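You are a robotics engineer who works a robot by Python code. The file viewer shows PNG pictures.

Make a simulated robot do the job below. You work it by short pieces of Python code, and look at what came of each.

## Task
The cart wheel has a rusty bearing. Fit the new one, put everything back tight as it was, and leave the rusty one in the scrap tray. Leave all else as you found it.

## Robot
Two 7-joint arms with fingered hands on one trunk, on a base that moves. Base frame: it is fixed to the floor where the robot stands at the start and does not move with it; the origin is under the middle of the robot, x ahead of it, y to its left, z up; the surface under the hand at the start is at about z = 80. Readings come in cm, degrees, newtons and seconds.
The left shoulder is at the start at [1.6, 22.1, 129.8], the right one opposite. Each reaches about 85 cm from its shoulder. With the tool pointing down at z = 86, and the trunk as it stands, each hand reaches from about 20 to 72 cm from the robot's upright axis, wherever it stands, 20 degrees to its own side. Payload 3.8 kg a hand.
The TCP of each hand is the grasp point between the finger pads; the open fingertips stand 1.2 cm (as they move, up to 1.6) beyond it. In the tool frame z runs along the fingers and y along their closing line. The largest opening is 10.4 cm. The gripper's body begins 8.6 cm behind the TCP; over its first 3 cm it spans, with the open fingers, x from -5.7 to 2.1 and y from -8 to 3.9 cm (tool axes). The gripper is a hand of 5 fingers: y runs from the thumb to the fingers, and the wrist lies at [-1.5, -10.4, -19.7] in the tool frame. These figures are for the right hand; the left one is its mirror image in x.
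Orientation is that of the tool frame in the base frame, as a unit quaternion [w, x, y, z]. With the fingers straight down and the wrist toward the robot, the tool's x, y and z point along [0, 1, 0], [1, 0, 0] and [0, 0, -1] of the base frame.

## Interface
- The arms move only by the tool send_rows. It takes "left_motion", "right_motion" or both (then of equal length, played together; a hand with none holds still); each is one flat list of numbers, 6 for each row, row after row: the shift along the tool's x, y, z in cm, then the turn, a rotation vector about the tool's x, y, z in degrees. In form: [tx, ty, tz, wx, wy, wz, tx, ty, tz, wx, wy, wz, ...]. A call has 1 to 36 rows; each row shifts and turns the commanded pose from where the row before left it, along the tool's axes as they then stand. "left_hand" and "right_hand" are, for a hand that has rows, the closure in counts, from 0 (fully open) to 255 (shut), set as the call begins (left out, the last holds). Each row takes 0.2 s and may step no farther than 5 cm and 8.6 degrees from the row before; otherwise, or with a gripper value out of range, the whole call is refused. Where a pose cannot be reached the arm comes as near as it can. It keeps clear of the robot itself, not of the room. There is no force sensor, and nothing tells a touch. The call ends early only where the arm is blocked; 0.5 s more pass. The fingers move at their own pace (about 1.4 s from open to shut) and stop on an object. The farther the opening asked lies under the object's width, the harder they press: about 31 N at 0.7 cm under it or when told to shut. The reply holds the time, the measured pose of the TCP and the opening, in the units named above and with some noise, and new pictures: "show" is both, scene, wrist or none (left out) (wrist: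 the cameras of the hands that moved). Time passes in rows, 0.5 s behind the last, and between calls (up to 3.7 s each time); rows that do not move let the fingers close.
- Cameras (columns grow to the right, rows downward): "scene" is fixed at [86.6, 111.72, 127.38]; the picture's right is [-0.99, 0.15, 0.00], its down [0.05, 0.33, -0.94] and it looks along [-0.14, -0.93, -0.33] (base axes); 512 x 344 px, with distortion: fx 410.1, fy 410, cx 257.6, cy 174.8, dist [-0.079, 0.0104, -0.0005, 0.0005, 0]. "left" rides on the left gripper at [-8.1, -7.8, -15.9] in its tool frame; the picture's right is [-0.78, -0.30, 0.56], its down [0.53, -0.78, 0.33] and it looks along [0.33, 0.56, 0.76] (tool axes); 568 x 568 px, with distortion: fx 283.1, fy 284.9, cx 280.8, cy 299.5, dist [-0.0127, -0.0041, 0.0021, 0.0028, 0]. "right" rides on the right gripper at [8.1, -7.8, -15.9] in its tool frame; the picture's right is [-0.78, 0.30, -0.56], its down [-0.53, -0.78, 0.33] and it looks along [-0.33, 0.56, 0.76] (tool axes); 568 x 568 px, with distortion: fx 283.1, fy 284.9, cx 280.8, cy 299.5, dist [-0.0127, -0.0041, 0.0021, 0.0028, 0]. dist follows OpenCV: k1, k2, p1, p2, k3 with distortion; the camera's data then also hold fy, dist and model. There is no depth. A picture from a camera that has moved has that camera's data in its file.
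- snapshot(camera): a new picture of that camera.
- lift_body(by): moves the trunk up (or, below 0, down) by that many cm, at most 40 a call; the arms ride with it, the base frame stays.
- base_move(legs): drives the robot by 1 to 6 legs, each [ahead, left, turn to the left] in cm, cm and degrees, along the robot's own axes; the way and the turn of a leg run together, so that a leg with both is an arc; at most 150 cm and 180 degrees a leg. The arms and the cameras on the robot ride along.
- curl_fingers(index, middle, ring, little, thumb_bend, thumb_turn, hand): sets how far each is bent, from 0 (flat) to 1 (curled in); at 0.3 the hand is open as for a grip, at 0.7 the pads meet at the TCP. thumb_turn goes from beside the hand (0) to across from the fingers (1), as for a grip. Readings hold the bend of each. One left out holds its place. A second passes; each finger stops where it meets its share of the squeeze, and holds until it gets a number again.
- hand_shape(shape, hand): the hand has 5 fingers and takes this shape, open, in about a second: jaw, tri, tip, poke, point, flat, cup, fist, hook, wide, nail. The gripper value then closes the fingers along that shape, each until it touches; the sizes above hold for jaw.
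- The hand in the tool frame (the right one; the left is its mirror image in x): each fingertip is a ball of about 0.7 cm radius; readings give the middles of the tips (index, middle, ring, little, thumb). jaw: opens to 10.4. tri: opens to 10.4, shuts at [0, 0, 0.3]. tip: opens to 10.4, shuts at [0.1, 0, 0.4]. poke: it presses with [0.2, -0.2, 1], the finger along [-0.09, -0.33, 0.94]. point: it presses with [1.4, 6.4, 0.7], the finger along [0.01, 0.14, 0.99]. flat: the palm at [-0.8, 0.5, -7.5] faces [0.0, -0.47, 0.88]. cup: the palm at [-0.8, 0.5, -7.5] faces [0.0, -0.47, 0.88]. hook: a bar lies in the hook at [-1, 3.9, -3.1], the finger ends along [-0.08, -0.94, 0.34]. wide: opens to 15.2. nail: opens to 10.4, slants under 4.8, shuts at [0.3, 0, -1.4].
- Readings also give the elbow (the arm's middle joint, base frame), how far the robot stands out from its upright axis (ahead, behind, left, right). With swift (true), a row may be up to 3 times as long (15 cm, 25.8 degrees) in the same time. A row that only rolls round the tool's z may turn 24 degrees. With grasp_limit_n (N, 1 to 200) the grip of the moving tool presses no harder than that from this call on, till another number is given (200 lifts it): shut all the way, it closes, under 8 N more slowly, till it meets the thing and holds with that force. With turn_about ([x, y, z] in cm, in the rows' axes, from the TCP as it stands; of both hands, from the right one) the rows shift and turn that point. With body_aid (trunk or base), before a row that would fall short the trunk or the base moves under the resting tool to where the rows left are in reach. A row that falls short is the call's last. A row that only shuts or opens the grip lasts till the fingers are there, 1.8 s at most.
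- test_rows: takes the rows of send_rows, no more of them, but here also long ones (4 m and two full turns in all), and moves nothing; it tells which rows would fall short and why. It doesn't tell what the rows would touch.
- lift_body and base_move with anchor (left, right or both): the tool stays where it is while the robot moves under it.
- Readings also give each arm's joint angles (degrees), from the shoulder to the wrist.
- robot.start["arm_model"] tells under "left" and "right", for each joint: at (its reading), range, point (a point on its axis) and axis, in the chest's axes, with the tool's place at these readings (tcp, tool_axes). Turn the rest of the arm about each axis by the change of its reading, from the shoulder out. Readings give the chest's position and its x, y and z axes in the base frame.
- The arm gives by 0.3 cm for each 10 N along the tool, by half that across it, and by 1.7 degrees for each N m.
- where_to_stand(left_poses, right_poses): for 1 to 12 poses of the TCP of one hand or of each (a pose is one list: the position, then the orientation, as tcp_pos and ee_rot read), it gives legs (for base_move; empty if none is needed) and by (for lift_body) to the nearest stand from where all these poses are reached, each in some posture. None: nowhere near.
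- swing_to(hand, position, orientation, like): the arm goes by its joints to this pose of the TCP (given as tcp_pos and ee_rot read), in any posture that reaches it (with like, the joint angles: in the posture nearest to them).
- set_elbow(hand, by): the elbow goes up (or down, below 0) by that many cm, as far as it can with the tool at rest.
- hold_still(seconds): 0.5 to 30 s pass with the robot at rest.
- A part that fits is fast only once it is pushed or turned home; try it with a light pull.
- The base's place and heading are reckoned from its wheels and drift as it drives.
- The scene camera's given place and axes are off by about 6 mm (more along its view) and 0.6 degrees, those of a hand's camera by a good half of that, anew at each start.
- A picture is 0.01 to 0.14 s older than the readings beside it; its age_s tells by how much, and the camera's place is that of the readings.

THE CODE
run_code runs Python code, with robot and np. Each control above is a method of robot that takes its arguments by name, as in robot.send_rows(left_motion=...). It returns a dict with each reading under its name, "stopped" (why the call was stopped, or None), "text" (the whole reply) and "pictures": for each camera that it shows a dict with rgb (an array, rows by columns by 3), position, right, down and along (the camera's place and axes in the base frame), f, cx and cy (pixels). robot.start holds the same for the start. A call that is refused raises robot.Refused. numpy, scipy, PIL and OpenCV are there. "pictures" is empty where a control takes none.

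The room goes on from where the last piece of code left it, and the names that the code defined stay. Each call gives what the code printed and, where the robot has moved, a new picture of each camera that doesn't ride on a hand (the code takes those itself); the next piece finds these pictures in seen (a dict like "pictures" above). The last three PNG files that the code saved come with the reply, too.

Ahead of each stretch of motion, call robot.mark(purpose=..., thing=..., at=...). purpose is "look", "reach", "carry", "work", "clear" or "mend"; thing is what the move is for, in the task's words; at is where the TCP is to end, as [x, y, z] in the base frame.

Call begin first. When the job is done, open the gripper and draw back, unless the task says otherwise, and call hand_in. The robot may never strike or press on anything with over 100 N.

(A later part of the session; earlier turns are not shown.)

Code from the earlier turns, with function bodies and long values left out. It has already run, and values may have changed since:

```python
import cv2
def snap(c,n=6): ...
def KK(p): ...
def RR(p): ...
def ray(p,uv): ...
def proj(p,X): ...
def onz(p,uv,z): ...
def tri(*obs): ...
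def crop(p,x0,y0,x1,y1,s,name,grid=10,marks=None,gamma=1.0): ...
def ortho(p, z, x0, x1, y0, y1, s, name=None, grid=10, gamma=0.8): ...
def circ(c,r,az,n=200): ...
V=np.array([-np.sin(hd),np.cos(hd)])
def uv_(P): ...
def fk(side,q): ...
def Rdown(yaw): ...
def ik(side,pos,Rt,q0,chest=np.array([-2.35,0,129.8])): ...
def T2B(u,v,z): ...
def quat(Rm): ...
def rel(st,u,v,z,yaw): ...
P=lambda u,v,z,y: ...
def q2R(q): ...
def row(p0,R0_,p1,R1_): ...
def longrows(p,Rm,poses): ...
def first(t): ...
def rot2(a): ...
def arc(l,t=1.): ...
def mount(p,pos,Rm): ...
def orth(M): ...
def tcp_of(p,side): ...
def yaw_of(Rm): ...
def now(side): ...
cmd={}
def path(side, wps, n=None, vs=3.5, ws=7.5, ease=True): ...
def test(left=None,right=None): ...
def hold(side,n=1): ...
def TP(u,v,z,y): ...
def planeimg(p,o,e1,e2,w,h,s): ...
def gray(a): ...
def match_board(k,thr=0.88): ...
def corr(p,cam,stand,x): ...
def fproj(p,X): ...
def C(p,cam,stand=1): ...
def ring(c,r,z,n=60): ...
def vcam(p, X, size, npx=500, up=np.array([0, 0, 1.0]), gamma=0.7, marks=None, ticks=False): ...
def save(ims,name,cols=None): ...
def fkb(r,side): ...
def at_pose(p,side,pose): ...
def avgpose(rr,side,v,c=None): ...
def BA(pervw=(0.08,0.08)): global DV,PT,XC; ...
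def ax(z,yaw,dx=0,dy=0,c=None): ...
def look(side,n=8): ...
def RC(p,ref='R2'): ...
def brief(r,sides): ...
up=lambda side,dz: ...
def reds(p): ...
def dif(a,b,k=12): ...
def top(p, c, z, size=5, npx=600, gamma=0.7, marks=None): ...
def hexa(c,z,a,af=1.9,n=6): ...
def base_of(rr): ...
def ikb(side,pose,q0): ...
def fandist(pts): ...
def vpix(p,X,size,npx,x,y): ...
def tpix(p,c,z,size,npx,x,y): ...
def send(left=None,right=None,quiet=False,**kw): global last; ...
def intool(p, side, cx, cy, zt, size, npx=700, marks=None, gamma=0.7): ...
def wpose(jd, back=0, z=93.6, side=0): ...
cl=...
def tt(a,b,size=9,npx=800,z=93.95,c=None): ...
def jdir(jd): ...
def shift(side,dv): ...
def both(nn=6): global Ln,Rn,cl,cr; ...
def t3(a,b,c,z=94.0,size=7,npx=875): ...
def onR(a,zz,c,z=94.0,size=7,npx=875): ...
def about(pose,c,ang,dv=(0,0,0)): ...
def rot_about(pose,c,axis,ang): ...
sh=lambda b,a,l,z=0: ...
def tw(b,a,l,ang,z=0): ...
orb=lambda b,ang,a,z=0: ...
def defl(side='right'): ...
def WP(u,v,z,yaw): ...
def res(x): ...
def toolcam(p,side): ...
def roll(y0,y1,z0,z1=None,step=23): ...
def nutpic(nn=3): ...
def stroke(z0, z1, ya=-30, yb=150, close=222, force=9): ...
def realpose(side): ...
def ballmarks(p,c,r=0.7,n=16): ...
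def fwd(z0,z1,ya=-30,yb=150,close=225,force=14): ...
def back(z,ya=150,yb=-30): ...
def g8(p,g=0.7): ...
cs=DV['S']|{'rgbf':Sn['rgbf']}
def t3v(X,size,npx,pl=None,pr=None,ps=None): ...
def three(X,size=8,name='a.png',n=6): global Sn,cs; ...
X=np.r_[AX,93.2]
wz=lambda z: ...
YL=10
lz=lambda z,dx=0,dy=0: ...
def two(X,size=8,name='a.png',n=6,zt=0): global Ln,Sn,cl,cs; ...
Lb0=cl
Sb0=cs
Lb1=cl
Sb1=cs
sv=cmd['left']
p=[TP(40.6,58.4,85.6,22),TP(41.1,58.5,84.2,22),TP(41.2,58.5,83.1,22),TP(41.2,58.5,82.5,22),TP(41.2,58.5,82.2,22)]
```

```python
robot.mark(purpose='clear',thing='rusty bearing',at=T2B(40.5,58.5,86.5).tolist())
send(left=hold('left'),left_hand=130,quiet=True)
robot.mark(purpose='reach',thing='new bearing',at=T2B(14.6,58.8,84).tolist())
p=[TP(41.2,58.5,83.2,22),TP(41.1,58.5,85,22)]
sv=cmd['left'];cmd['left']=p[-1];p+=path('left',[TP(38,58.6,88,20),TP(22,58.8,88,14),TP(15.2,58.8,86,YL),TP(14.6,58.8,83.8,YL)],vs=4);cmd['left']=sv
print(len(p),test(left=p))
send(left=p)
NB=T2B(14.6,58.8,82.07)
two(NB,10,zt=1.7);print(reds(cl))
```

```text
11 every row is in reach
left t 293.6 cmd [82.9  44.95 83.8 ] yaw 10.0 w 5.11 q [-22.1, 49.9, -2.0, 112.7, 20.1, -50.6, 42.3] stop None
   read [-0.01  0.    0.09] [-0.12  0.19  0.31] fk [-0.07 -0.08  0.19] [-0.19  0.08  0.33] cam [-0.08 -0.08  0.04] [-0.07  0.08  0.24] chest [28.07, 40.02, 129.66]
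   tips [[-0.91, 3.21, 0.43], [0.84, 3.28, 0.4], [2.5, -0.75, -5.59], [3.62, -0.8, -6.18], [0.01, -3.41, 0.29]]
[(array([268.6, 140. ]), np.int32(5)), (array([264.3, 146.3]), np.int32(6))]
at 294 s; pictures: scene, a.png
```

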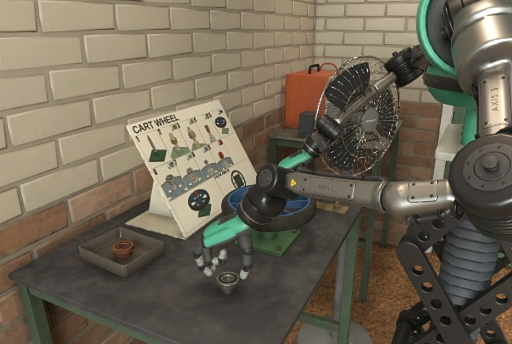

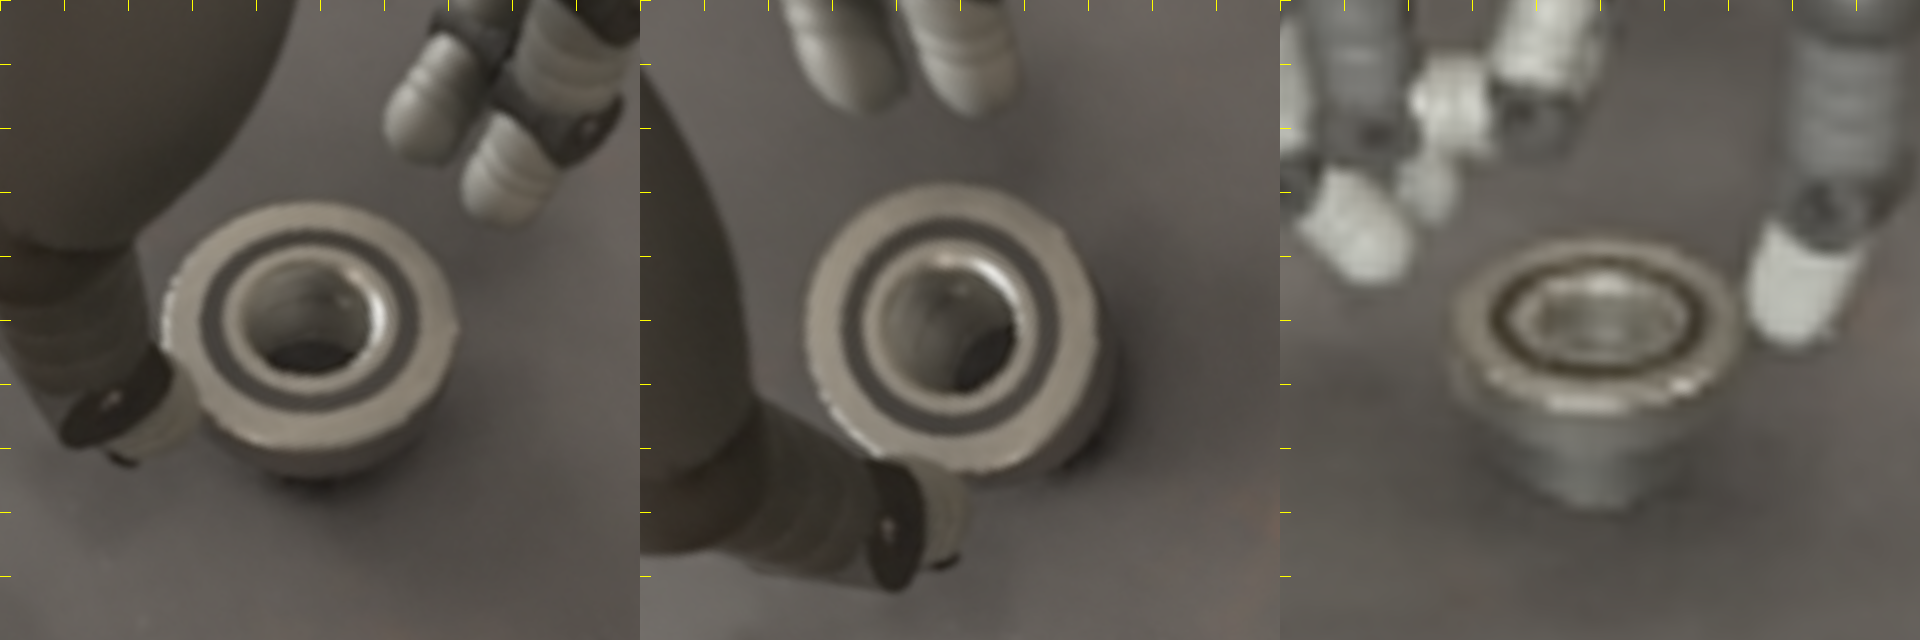

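```python
Rm=cmd['left'][1];c_=cmd['left'][0]+0.03*Rm[:,0]-0.28*Rm[:,1]
nz=lambda z:(np.r_[c_[:2],z],Rm)
robot.mark(purpose='reach',thing='new bearing',at=nz(82.15)[0].tolist())
send(left=[nz(83.2),nz(82.5),nz(82.15)],quiet=True)
send(left=hold('left'),left_hand=176,grasp_limit_n=18);print(defl('left'))
two(NB,8,zt=0)
save([intool(Lb1,'left',0,0,0,8,640),intool(cl,'left',0,0,0,8,640)],'b.png')
```

```text
left t 295.9 cmd [82.65 45.09 82.15] yaw 10.0 w 3.78 q [-22.4, 48.4, -3.2, 110.6, 18.3, -48.4, 42.2] stop None
   read [-0.18  0.12 -0.01] [-0.16  0.03  0.38] fk [-0.29  0.18  0.01] [-0.09  0.23  0.34] cam [-0.4   0.01 -0.16] [-0.08  0.16  0.28] chest [28.06, 40.05, 129.66]
   tips [[-0.89, 2.7, 0.42], [0.91, 2.55, 0.34], [2.43, -0.69, -6.02], [3.51, -0.79, -6.66], [-0.03, -2.69, 0.27]]
(array([-0.02, -0.31,  0.05]), array([ 0.08, -0.16, -0.33]))
at 296 s; pictures: scene, a.png, b.png
```

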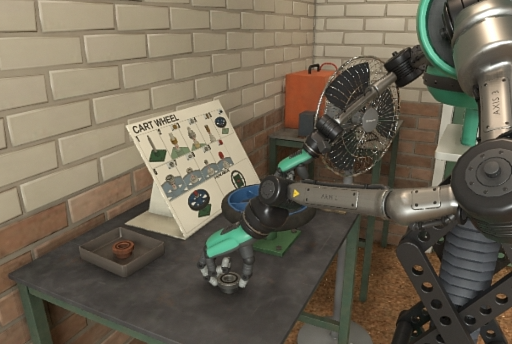

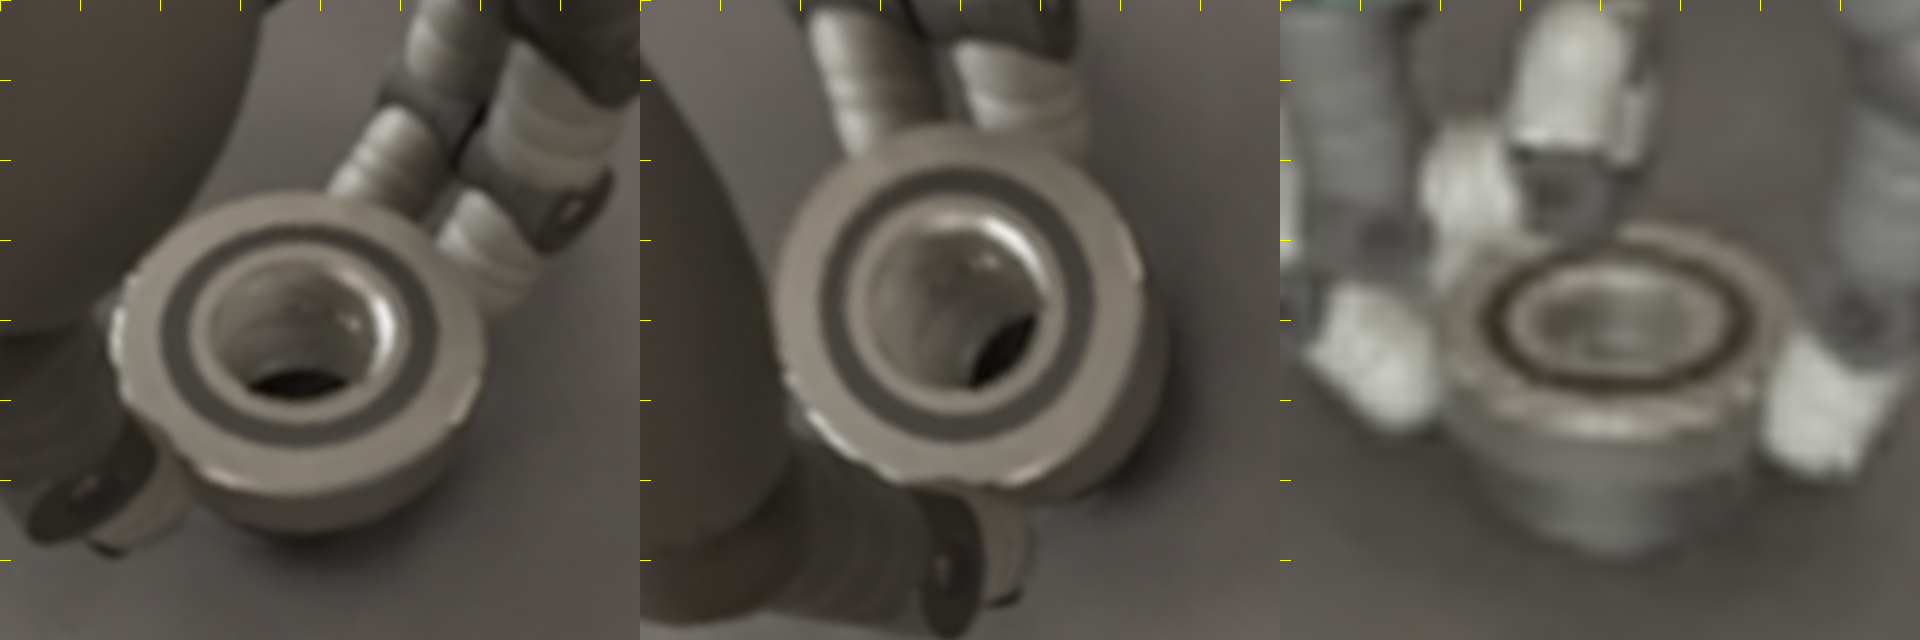

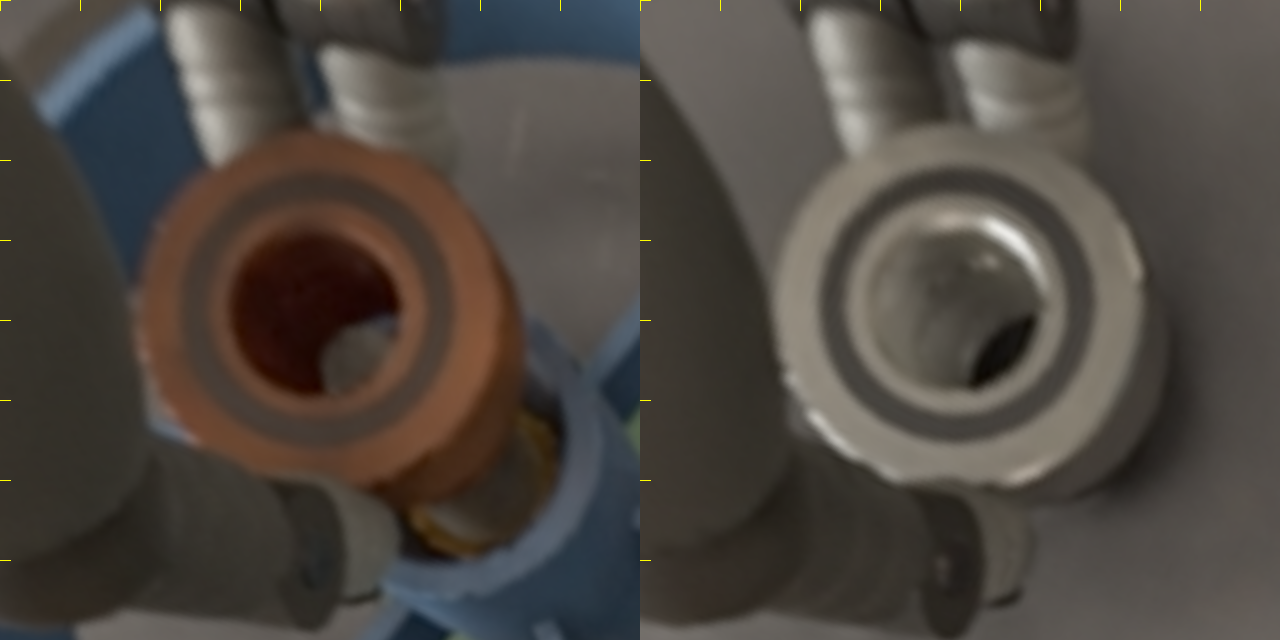

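```python
robot.mark(purpose='carry',thing='new bearing',at=lz(96.9)[0].tolist())
p=path('left',[nz(85),TP(14.7,56.5,93,YL),TP(15.2,47,98,YL),(lz(98.2)[0]+[*(1.2*V),0],lz(0)[1]),lz(96.9,0,0.1)],vs=3.2)
print(len(p),test(left=p))
send(left=p);print(defl('left'))
two(X+[0,0,1],9,zt=0)
save([intool(Lb0,'left',0,0,-1.6,8,640),intool(cl,'left',0,0,2.6,8,640),vcam(Sb0,X+[0,0,1],9,640,ticks=True)],'b.png')
```

```text
12 every row is in reach
left t 298.9 cmd [71.73 26.85 96.9 ] yaw 10.0 w 3.73 q [12.2, 36.0, -32.5, 130.2, 7.1, -94.3, 55.5] stop None
   read [0.02 0.2  0.33] [ 0.06 -0.1  -0.04] fk [-0.    0.26  0.25] [0.14 0.   0.04] cam [-0.06  0.14  0.21] [ 0.09 -0.05  0.07] chest [28.07, 40.05, 129.65]
   tips [[-0.83, 2.67, 0.37], [0.93, 2.53, 0.36], [2.54, -0.54, -6.5], [3.7, -0.53, -7.08], [-0.03, -2.69, 0.27]]
(array([ 0.18, -0.1 , -0.26]), array([-0.  ,  0.11, -0.02]))
at 299 s; pictures: scene, a.png, b.png
```

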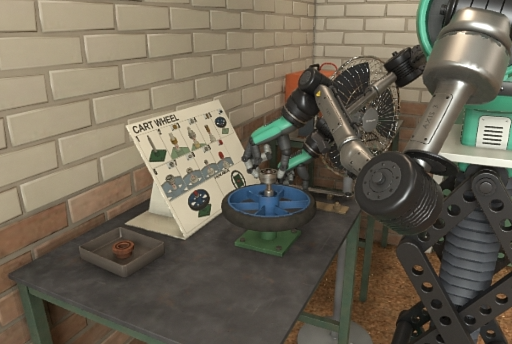

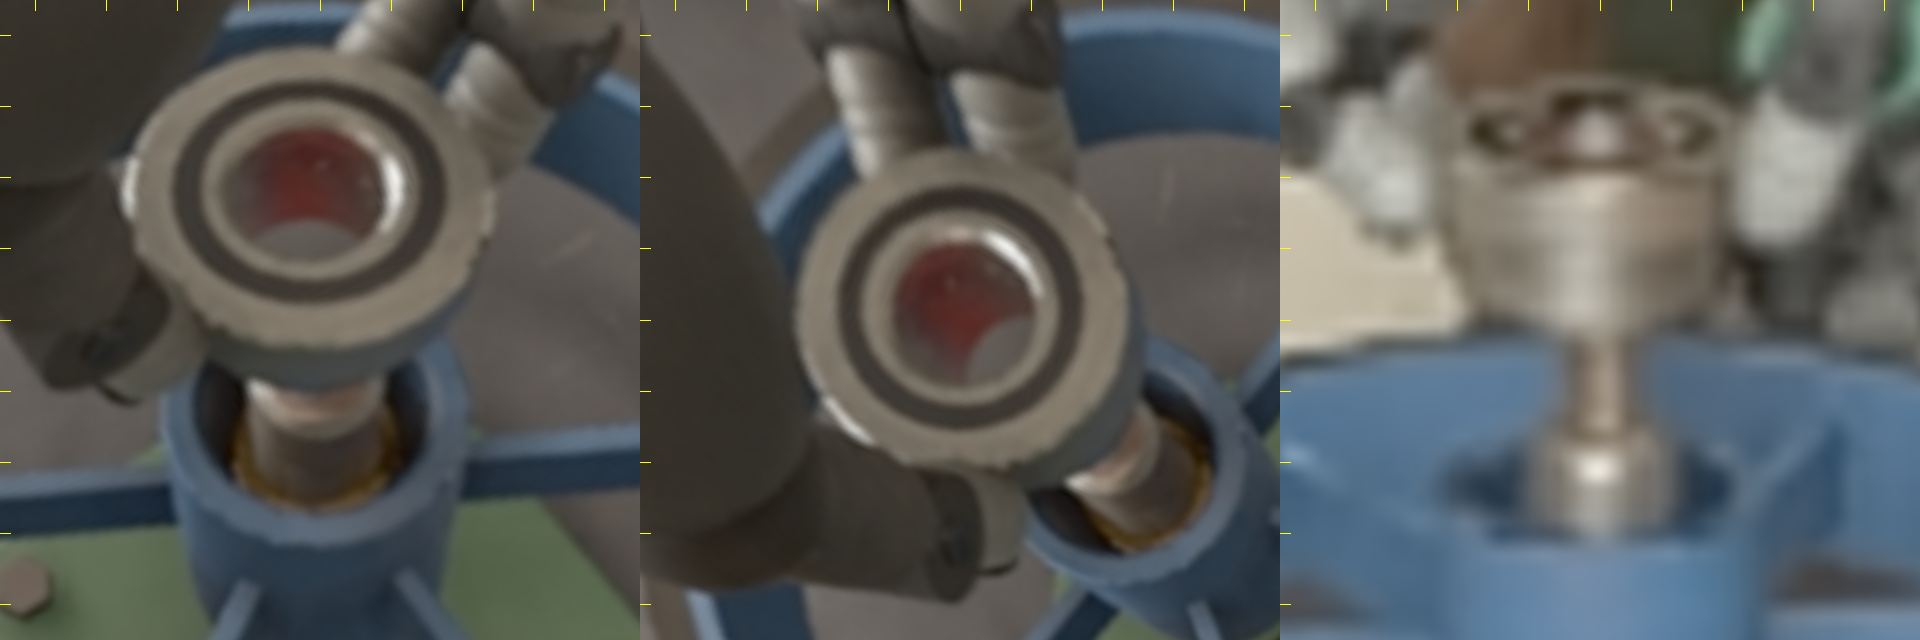

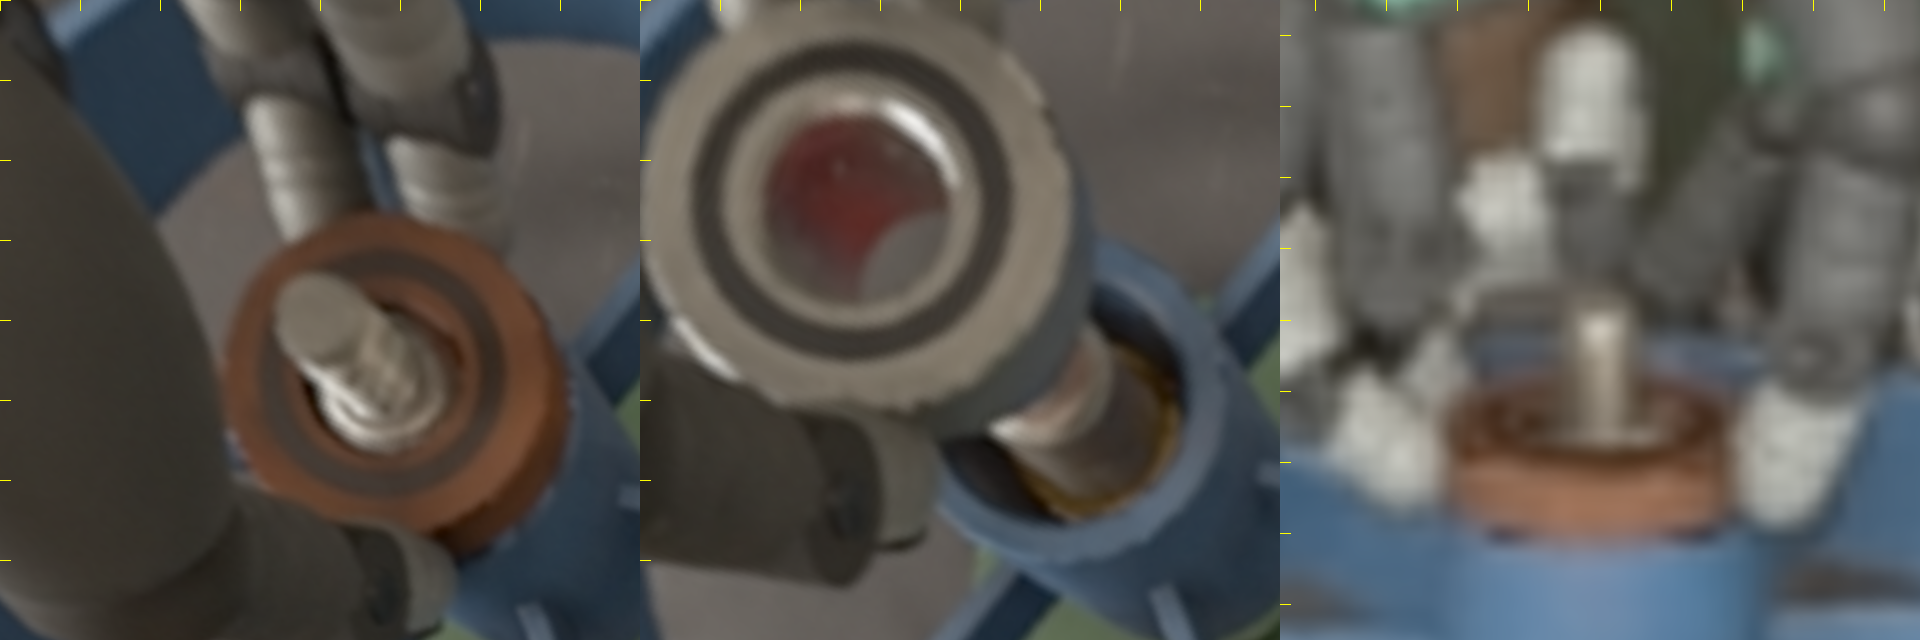

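```python
robot.mark(purpose='carry',thing='new bearing',at=lz(94.9)[0].tolist())
send(left=[lz(96.4,0.1,0.08),lz(95.7,0.1,0.05),lz(95.1,0.1,0.03),lz(94.8,0.1,0.03)]);print(defl('left'))
two(X,8,zt=0)
save([intool(Lb1,'left',0,0,0,8,640),vcam(Sb1,X,8,640,ticks=True),vcam(Lb0,X,8,640,ticks=True)],'b.png')
```

```text
left t 300.0 cmd [71.75 26.73 94.8 ] yaw 10.0 w 3.73 q [11.1, 36.3, -34.5, 127.8, 5.3, -90.7, 57.0] stop None
   read [-0.11 -0.01  0.17] [ 0.06 -0.1  -0.04] fk [0.02 0.1  0.24] [ 0.07 -0.07 -0.04] cam [-0.26  0.05  0.12] [ 0.12  0.02 -0.07] chest [28.18, 40.09, 129.74]
   tips [[-0.83, 2.67, 0.37], [0.93, 2.53, 0.36], [2.54, -0.54, -6.5], [3.7, -0.53, -7.08], [-0.03, -2.69, 0.27]]
(array([-0.01, -0.13, -0.18]), array([-0.01,  0.09,  0.05]))
at 300 s; pictures: scene, a.png, b.png
```

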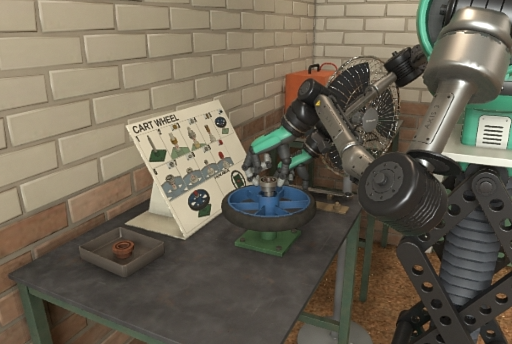

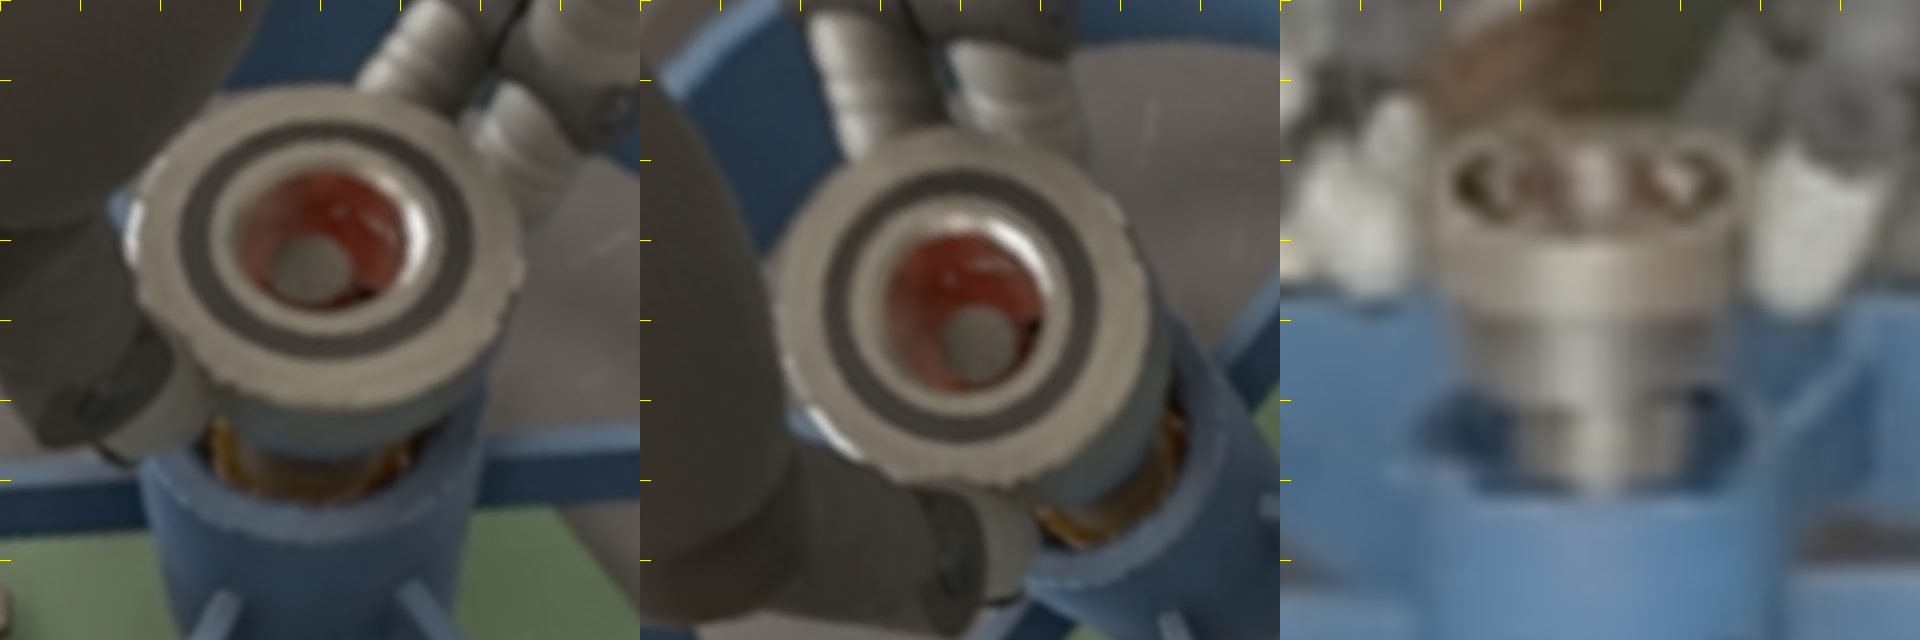

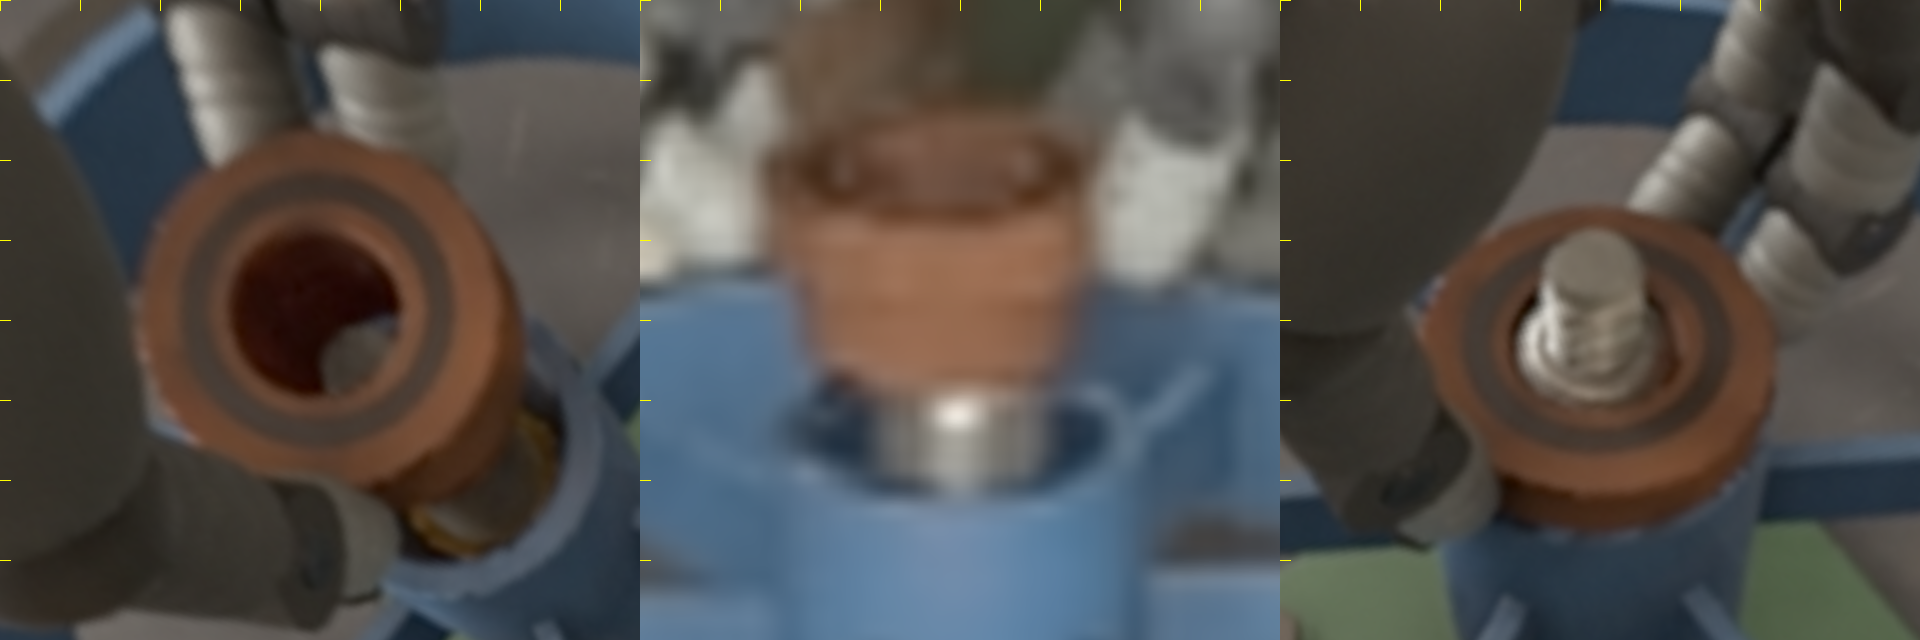

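```python
robot.mark(purpose='work',thing='new bearing',at=lz(93.3,0.0,0.15)[0].tolist())
send(left=[lz(94.7,0.0,0.15),lz(94.35,0.0,0.15),lz(94.0,0.0,0.15),lz(93.6,0.0,0.15),lz(93.3,0.0,0.15)],left_hand=182,grasp_limit_n=31);print(defl('left'))
two(X,8,zt=0)
```

```text
left t 301.5 cmd [71.69 26.87 93.3 ] yaw 10.0 w 3.46 q [9.7, 36.4, -35.1, 126.3, 4.1, -88.3, 57.6] stop None
   read [-0.05 -0.04  0.02] [ 0.06 -0.1  -0.04] fk [0.02 0.08 0.15] [ 0.17  0.07 -0.  ] cam [-0.19 -0.2  -0.01] [ 0.09 -0.01 -0.04] chest [28.17, 40.11, 129.73]
   tips [[-0.91, 2.55, 0.4], [0.88, 2.37, 0.44], [2.54, -0.54, -6.5], [3.7, -0.53, -7.08], [-0.03, -2.69, 0.27]]
(array([-0.08, -0.04, -0.05]), array([0.03, 0.1 , 0.03]))
at 302 s; pictures: scene, a.png
```

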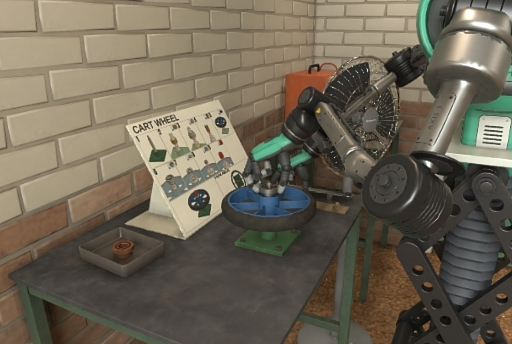

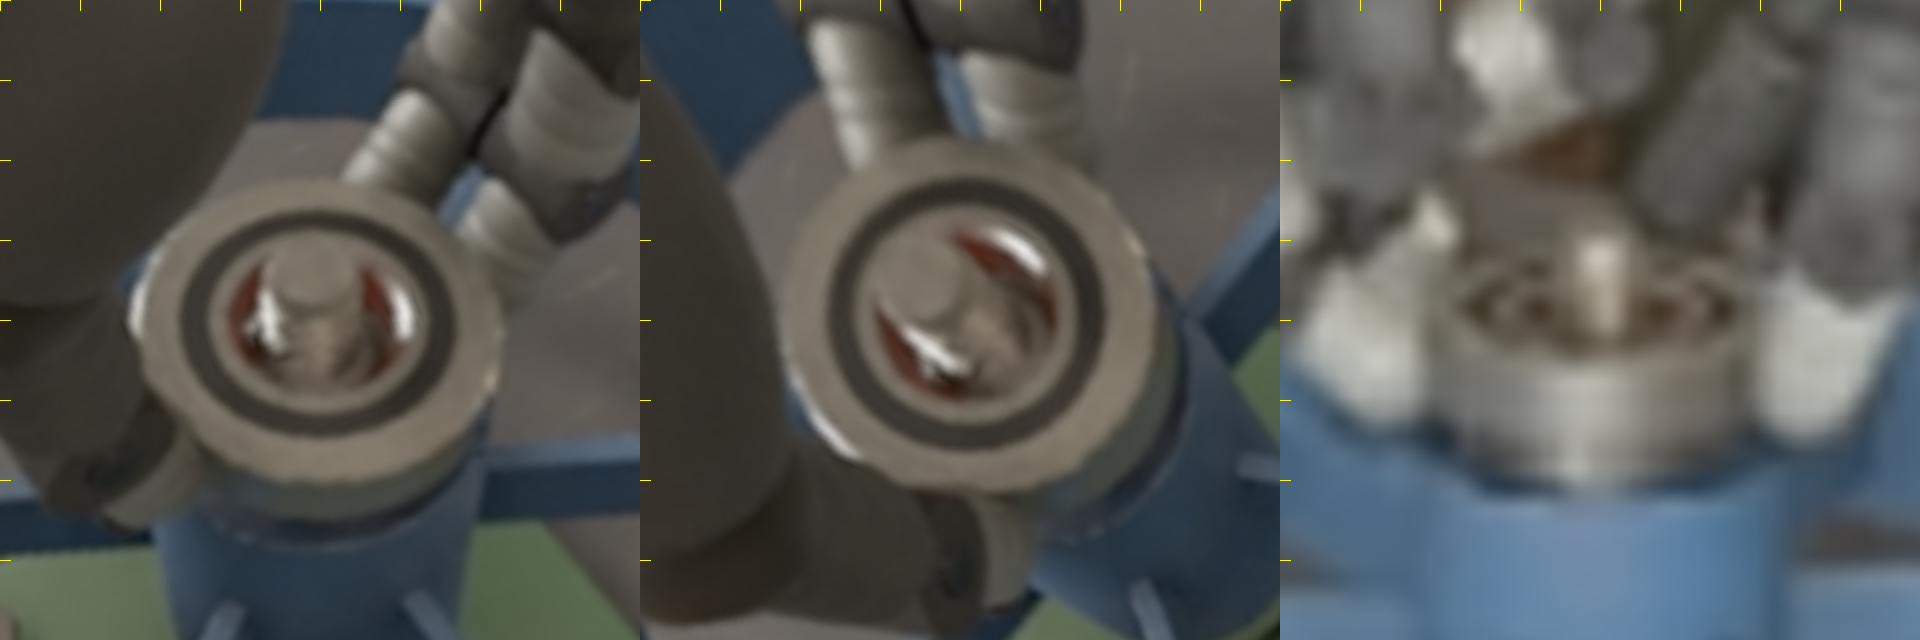

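```python
lq=lambda z:lz(z,0.0,0.15)
robot.mark(purpose='work',thing='new bearing',at=lq(92.05)[0].tolist())
send(left=[lq(92.95),lq(92.6),lq(92.3),lq(92.05)]);print(defl('left'))
two(X,8,zt=0)
save([vcam(Sb0,X,8,640,ticks=True),vcam(cs,X,8,640,ticks=True),vcam(Lb0,X,8,640,ticks=True)],'b.png')
```

```text
left t 302.9 cmd [71.69 26.87 92.05] yaw 10.0 w 3.5 q [8.9, 36.4, -35.4, 125.6, 3.1, -86.7, 58.1] stop None
   read [ 0.01 -0.17  0.69] [-0.26 -0.44 -0.04] fk [-0.1  -0.1   0.59] [-0.22 -0.21  0.02] cam [-0.14 -0.11  0.65] [-0.14 -0.26 -0.02] chest [28.03, 40.0, 129.64]
   tips [[-0.91, 2.55, 0.4], [0.9, 2.39, 0.28], [2.54, -0.54, -6.5], [3.7, -0.53, -7.08], [-0.03, -2.69, 0.27]]
(array([-0.15, -0.01, -0.64]), array([-0.36, -0.06,  0.01]))
at 303 s; pictures: scene, a.png, b.png
```

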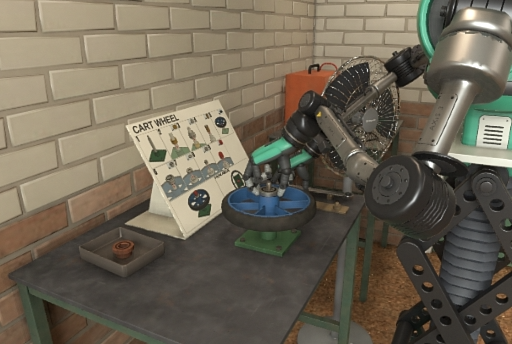

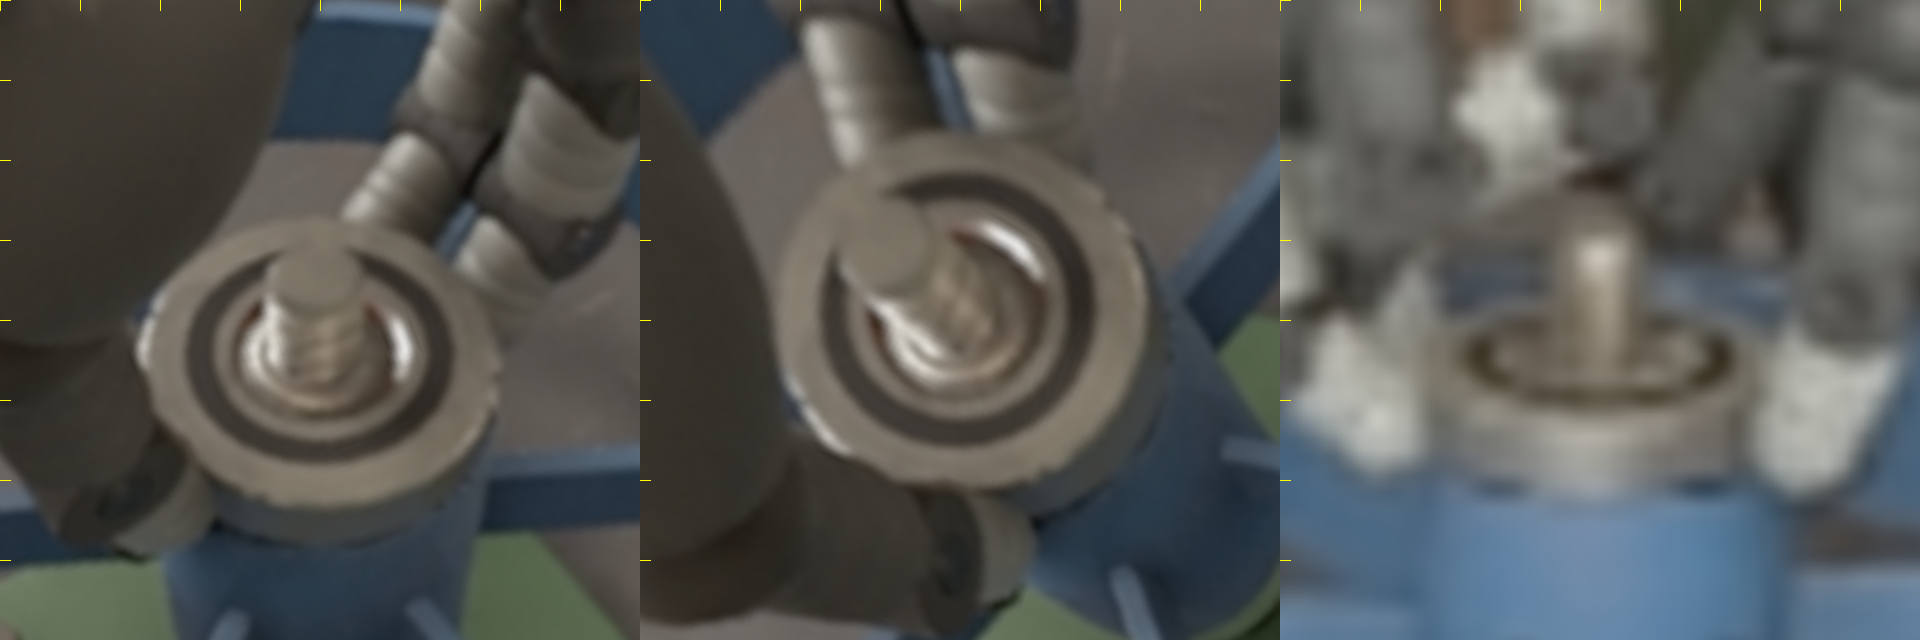

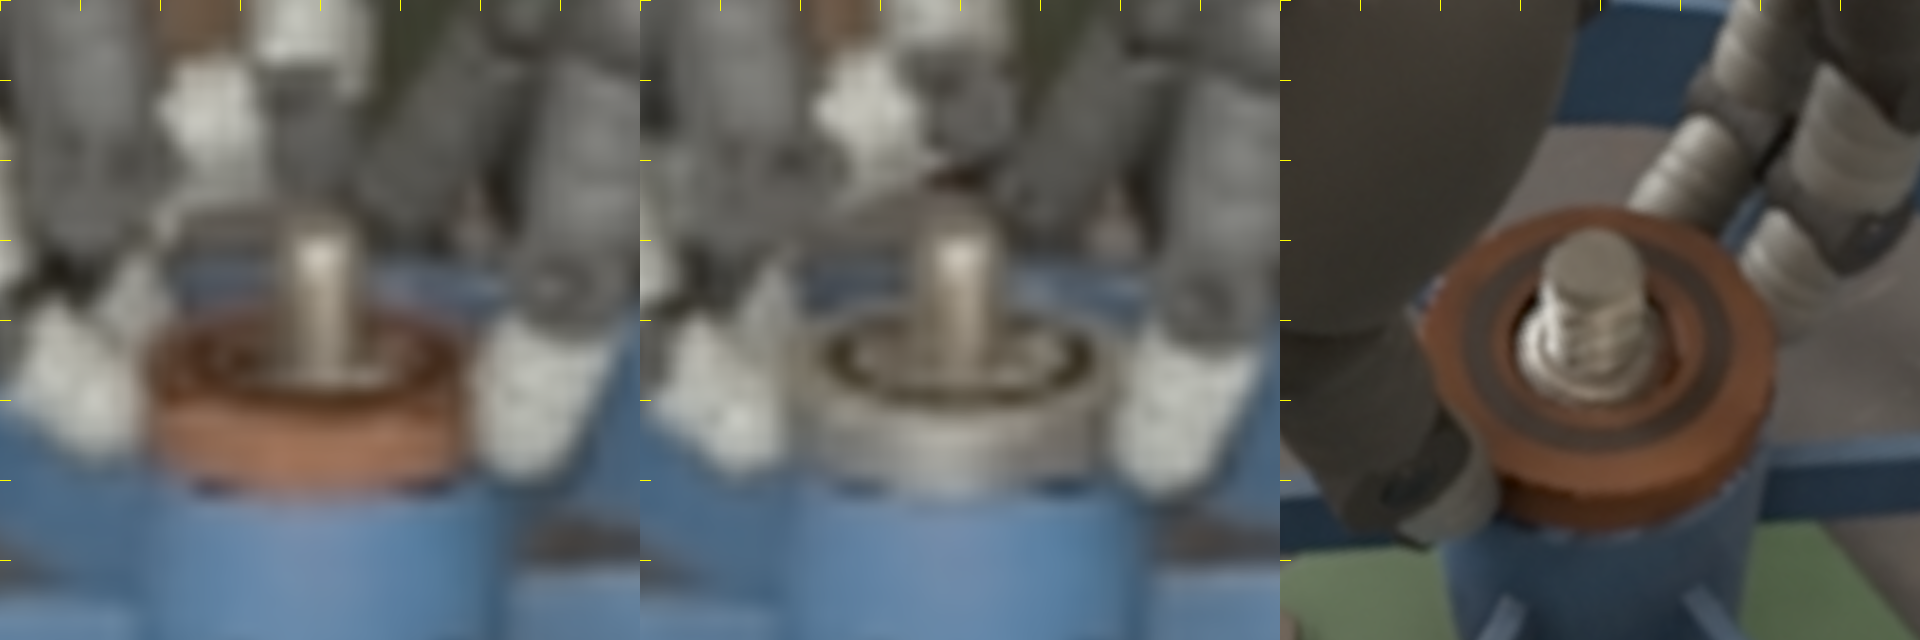

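```python
Sn0=cs;Ln0=cl
robot.mark(purpose='work',thing='new bearing',at=lq(92.9)[0].tolist())
send(left=[lq(92.4),lq(92.7),lq(92.9)]);print(defl('left'))
two(X,8,zt=0)
save([vcam(Sn0,X,8,640,ticks=True),vcam(cs,X,8,640,ticks=True),intool(Ln0,'left',0,0,0,8,640)],'b.png')
```

```text
left t 304.0 cmd [71.69 26.87 92.9 ] yaw 10.0 w 3.4 q [9.2, 36.4, -35.1, 126.0, 3.7, -87.6, 57.7] stop None
   read [-0.16  0.06  0.07] [ 0.1   0.06 -0.1 ] fk [-0.09  0.06  0.04] [0.09 0.04 0.01] cam [-0.11 -0.09  0.16] [ 0.09  0.04 -0.12] chest [28.07, 40.04, 129.61]
   tips [[-0.87, 2.67, 0.33], [0.87, 2.52, 0.4], [2.54, -0.54, -6.5], [3.7, -0.53, -7.08], [-0.11, -2.69, 0.31]]
(array([-0.04, -0.11, -0.09]), array([0.08, 0.06, 0.07]))
at 304 s; pictures: scene, a.png, b.png
```

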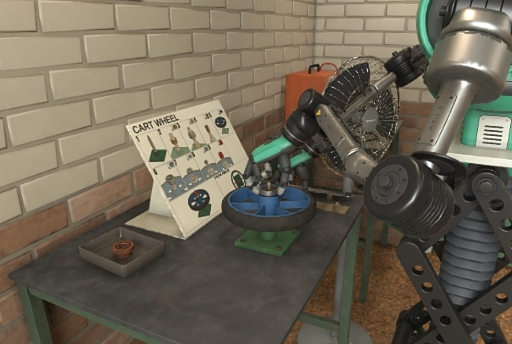

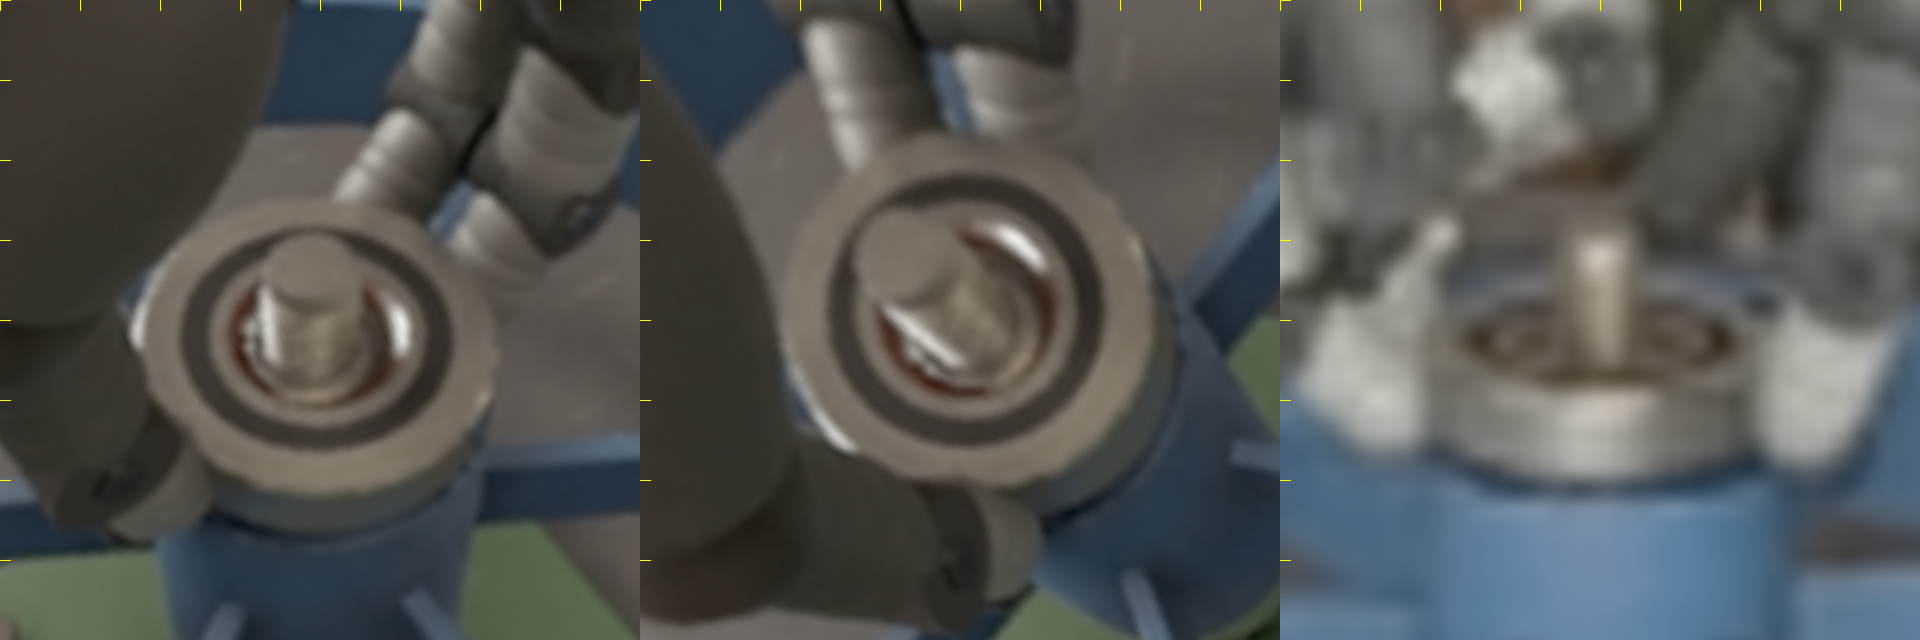

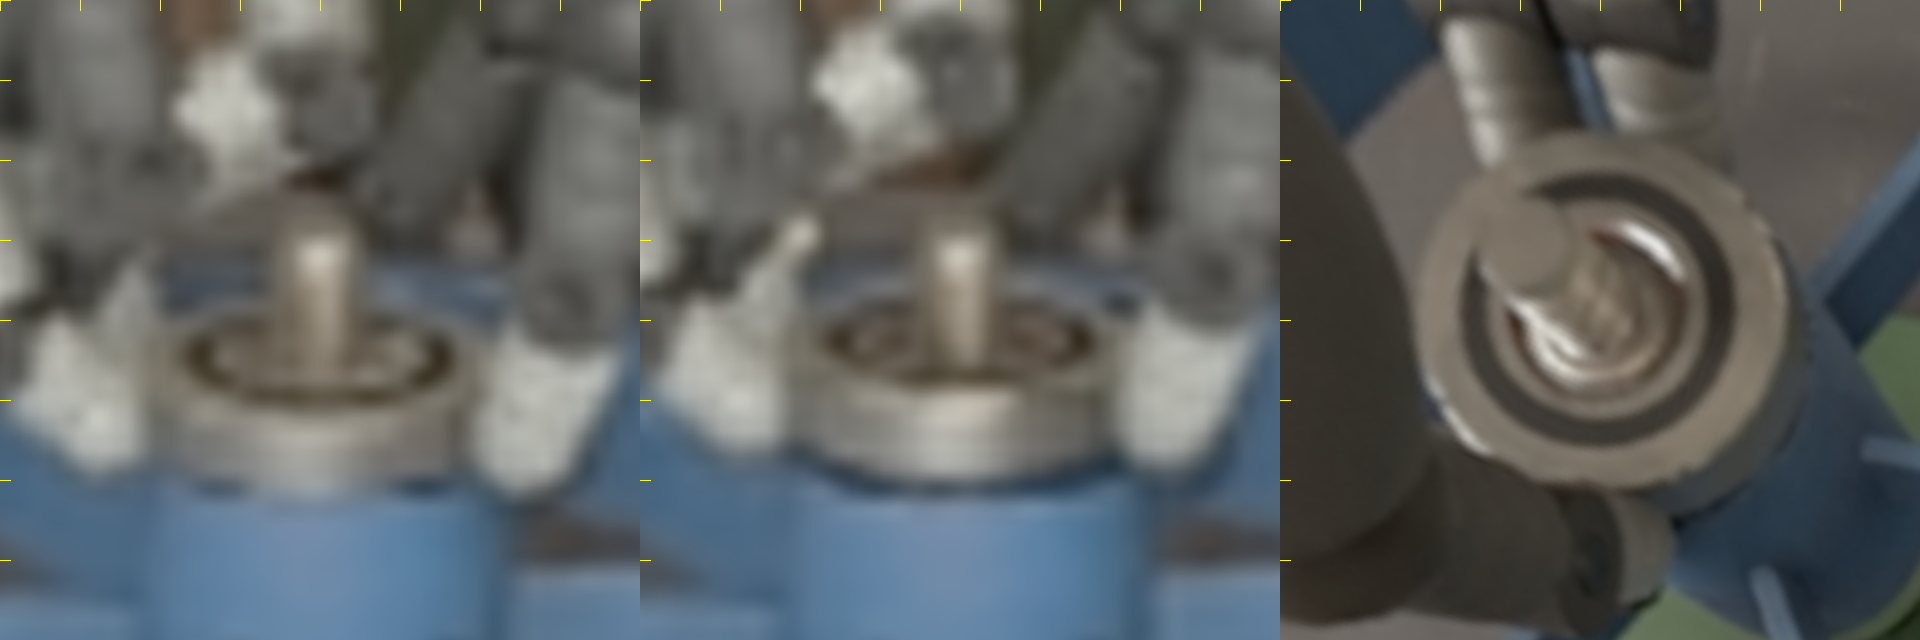

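```python
robot.mark(purpose='work',thing='new bearing',at=lq(91.6)[0].tolist())
send(left=[lq(z) for z in(93.4,94.0,94.4,94.3,93.9,93.4,92.9,92.4,92.0,91.7,91.6)]);print(defl('left'))
two(X,8,'c.png',zt=0);Sn1=cs
send(left=[lq(92.1),lq(92.55),lq(92.75)]);print(defl('left'))
two(X,8,zt=0)
save([vcam(Sn0,X,8,640,ticks=True),vcam(Sn1,X,8,640,ticks=True),vcam(cs,X,8,640,ticks=True)],'b.png')
```

```text
left t 306.4 cmd [71.69 26.87 91.6 ] yaw 10.0 w 3.45 q [8.7, 36.1, -35.2, 125.4, 2.6, -86.4, 57.9] stop None
   read [-0.01  0.06  0.96] [-0.36 -0.5   0.22] fk [-0.07 -0.    1.11] [-0.4  -0.55  0.08] cam [-0.22 -0.08  0.92] [-0.38 -0.52  0.17] chest [27.88, 40.19, 129.69]
   tips [[-0.98, 2.48, 0.37], [0.88, 2.41, 0.35], [2.54, -0.54, -6.5], [3.7, -0.53, -7.08], [0.1, -2.72, 0.33]]
(array([-0.05, -0.09, -1.  ]), array([-0.63, -0.13, -0.15]))
left t 307.2 cmd [71.69 26.87 92.75] yaw 10.0 w 3.45 q [9.0, 35.9, -35.1, 125.7, 3.2, -87.5, 57.5] stop None
   read [-0.14 -0.03  0.12] [ 0.06 -0.1   0.06] fk [-0.19  0.04  0.02] [0.12 0.03 0.04] cam [-0.16 -0.07  0.1 ] [ 0.1  -0.03  0.07] chest [28.03, 40.13, 129.62]
   tips [[-0.78, 2.65, 0.43], [0.87, 2.44, 0.42], [2.54, -0.54, -6.5], [3.7, -0.53, -7.08], [0.1, -2.72, 0.33]]
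(array([-0.09, -0.14, -0.08]), array([ 0.01,  0.1 , -0.05]))
at 307 s; pictures: scene, c.png, a.png, b.png
```

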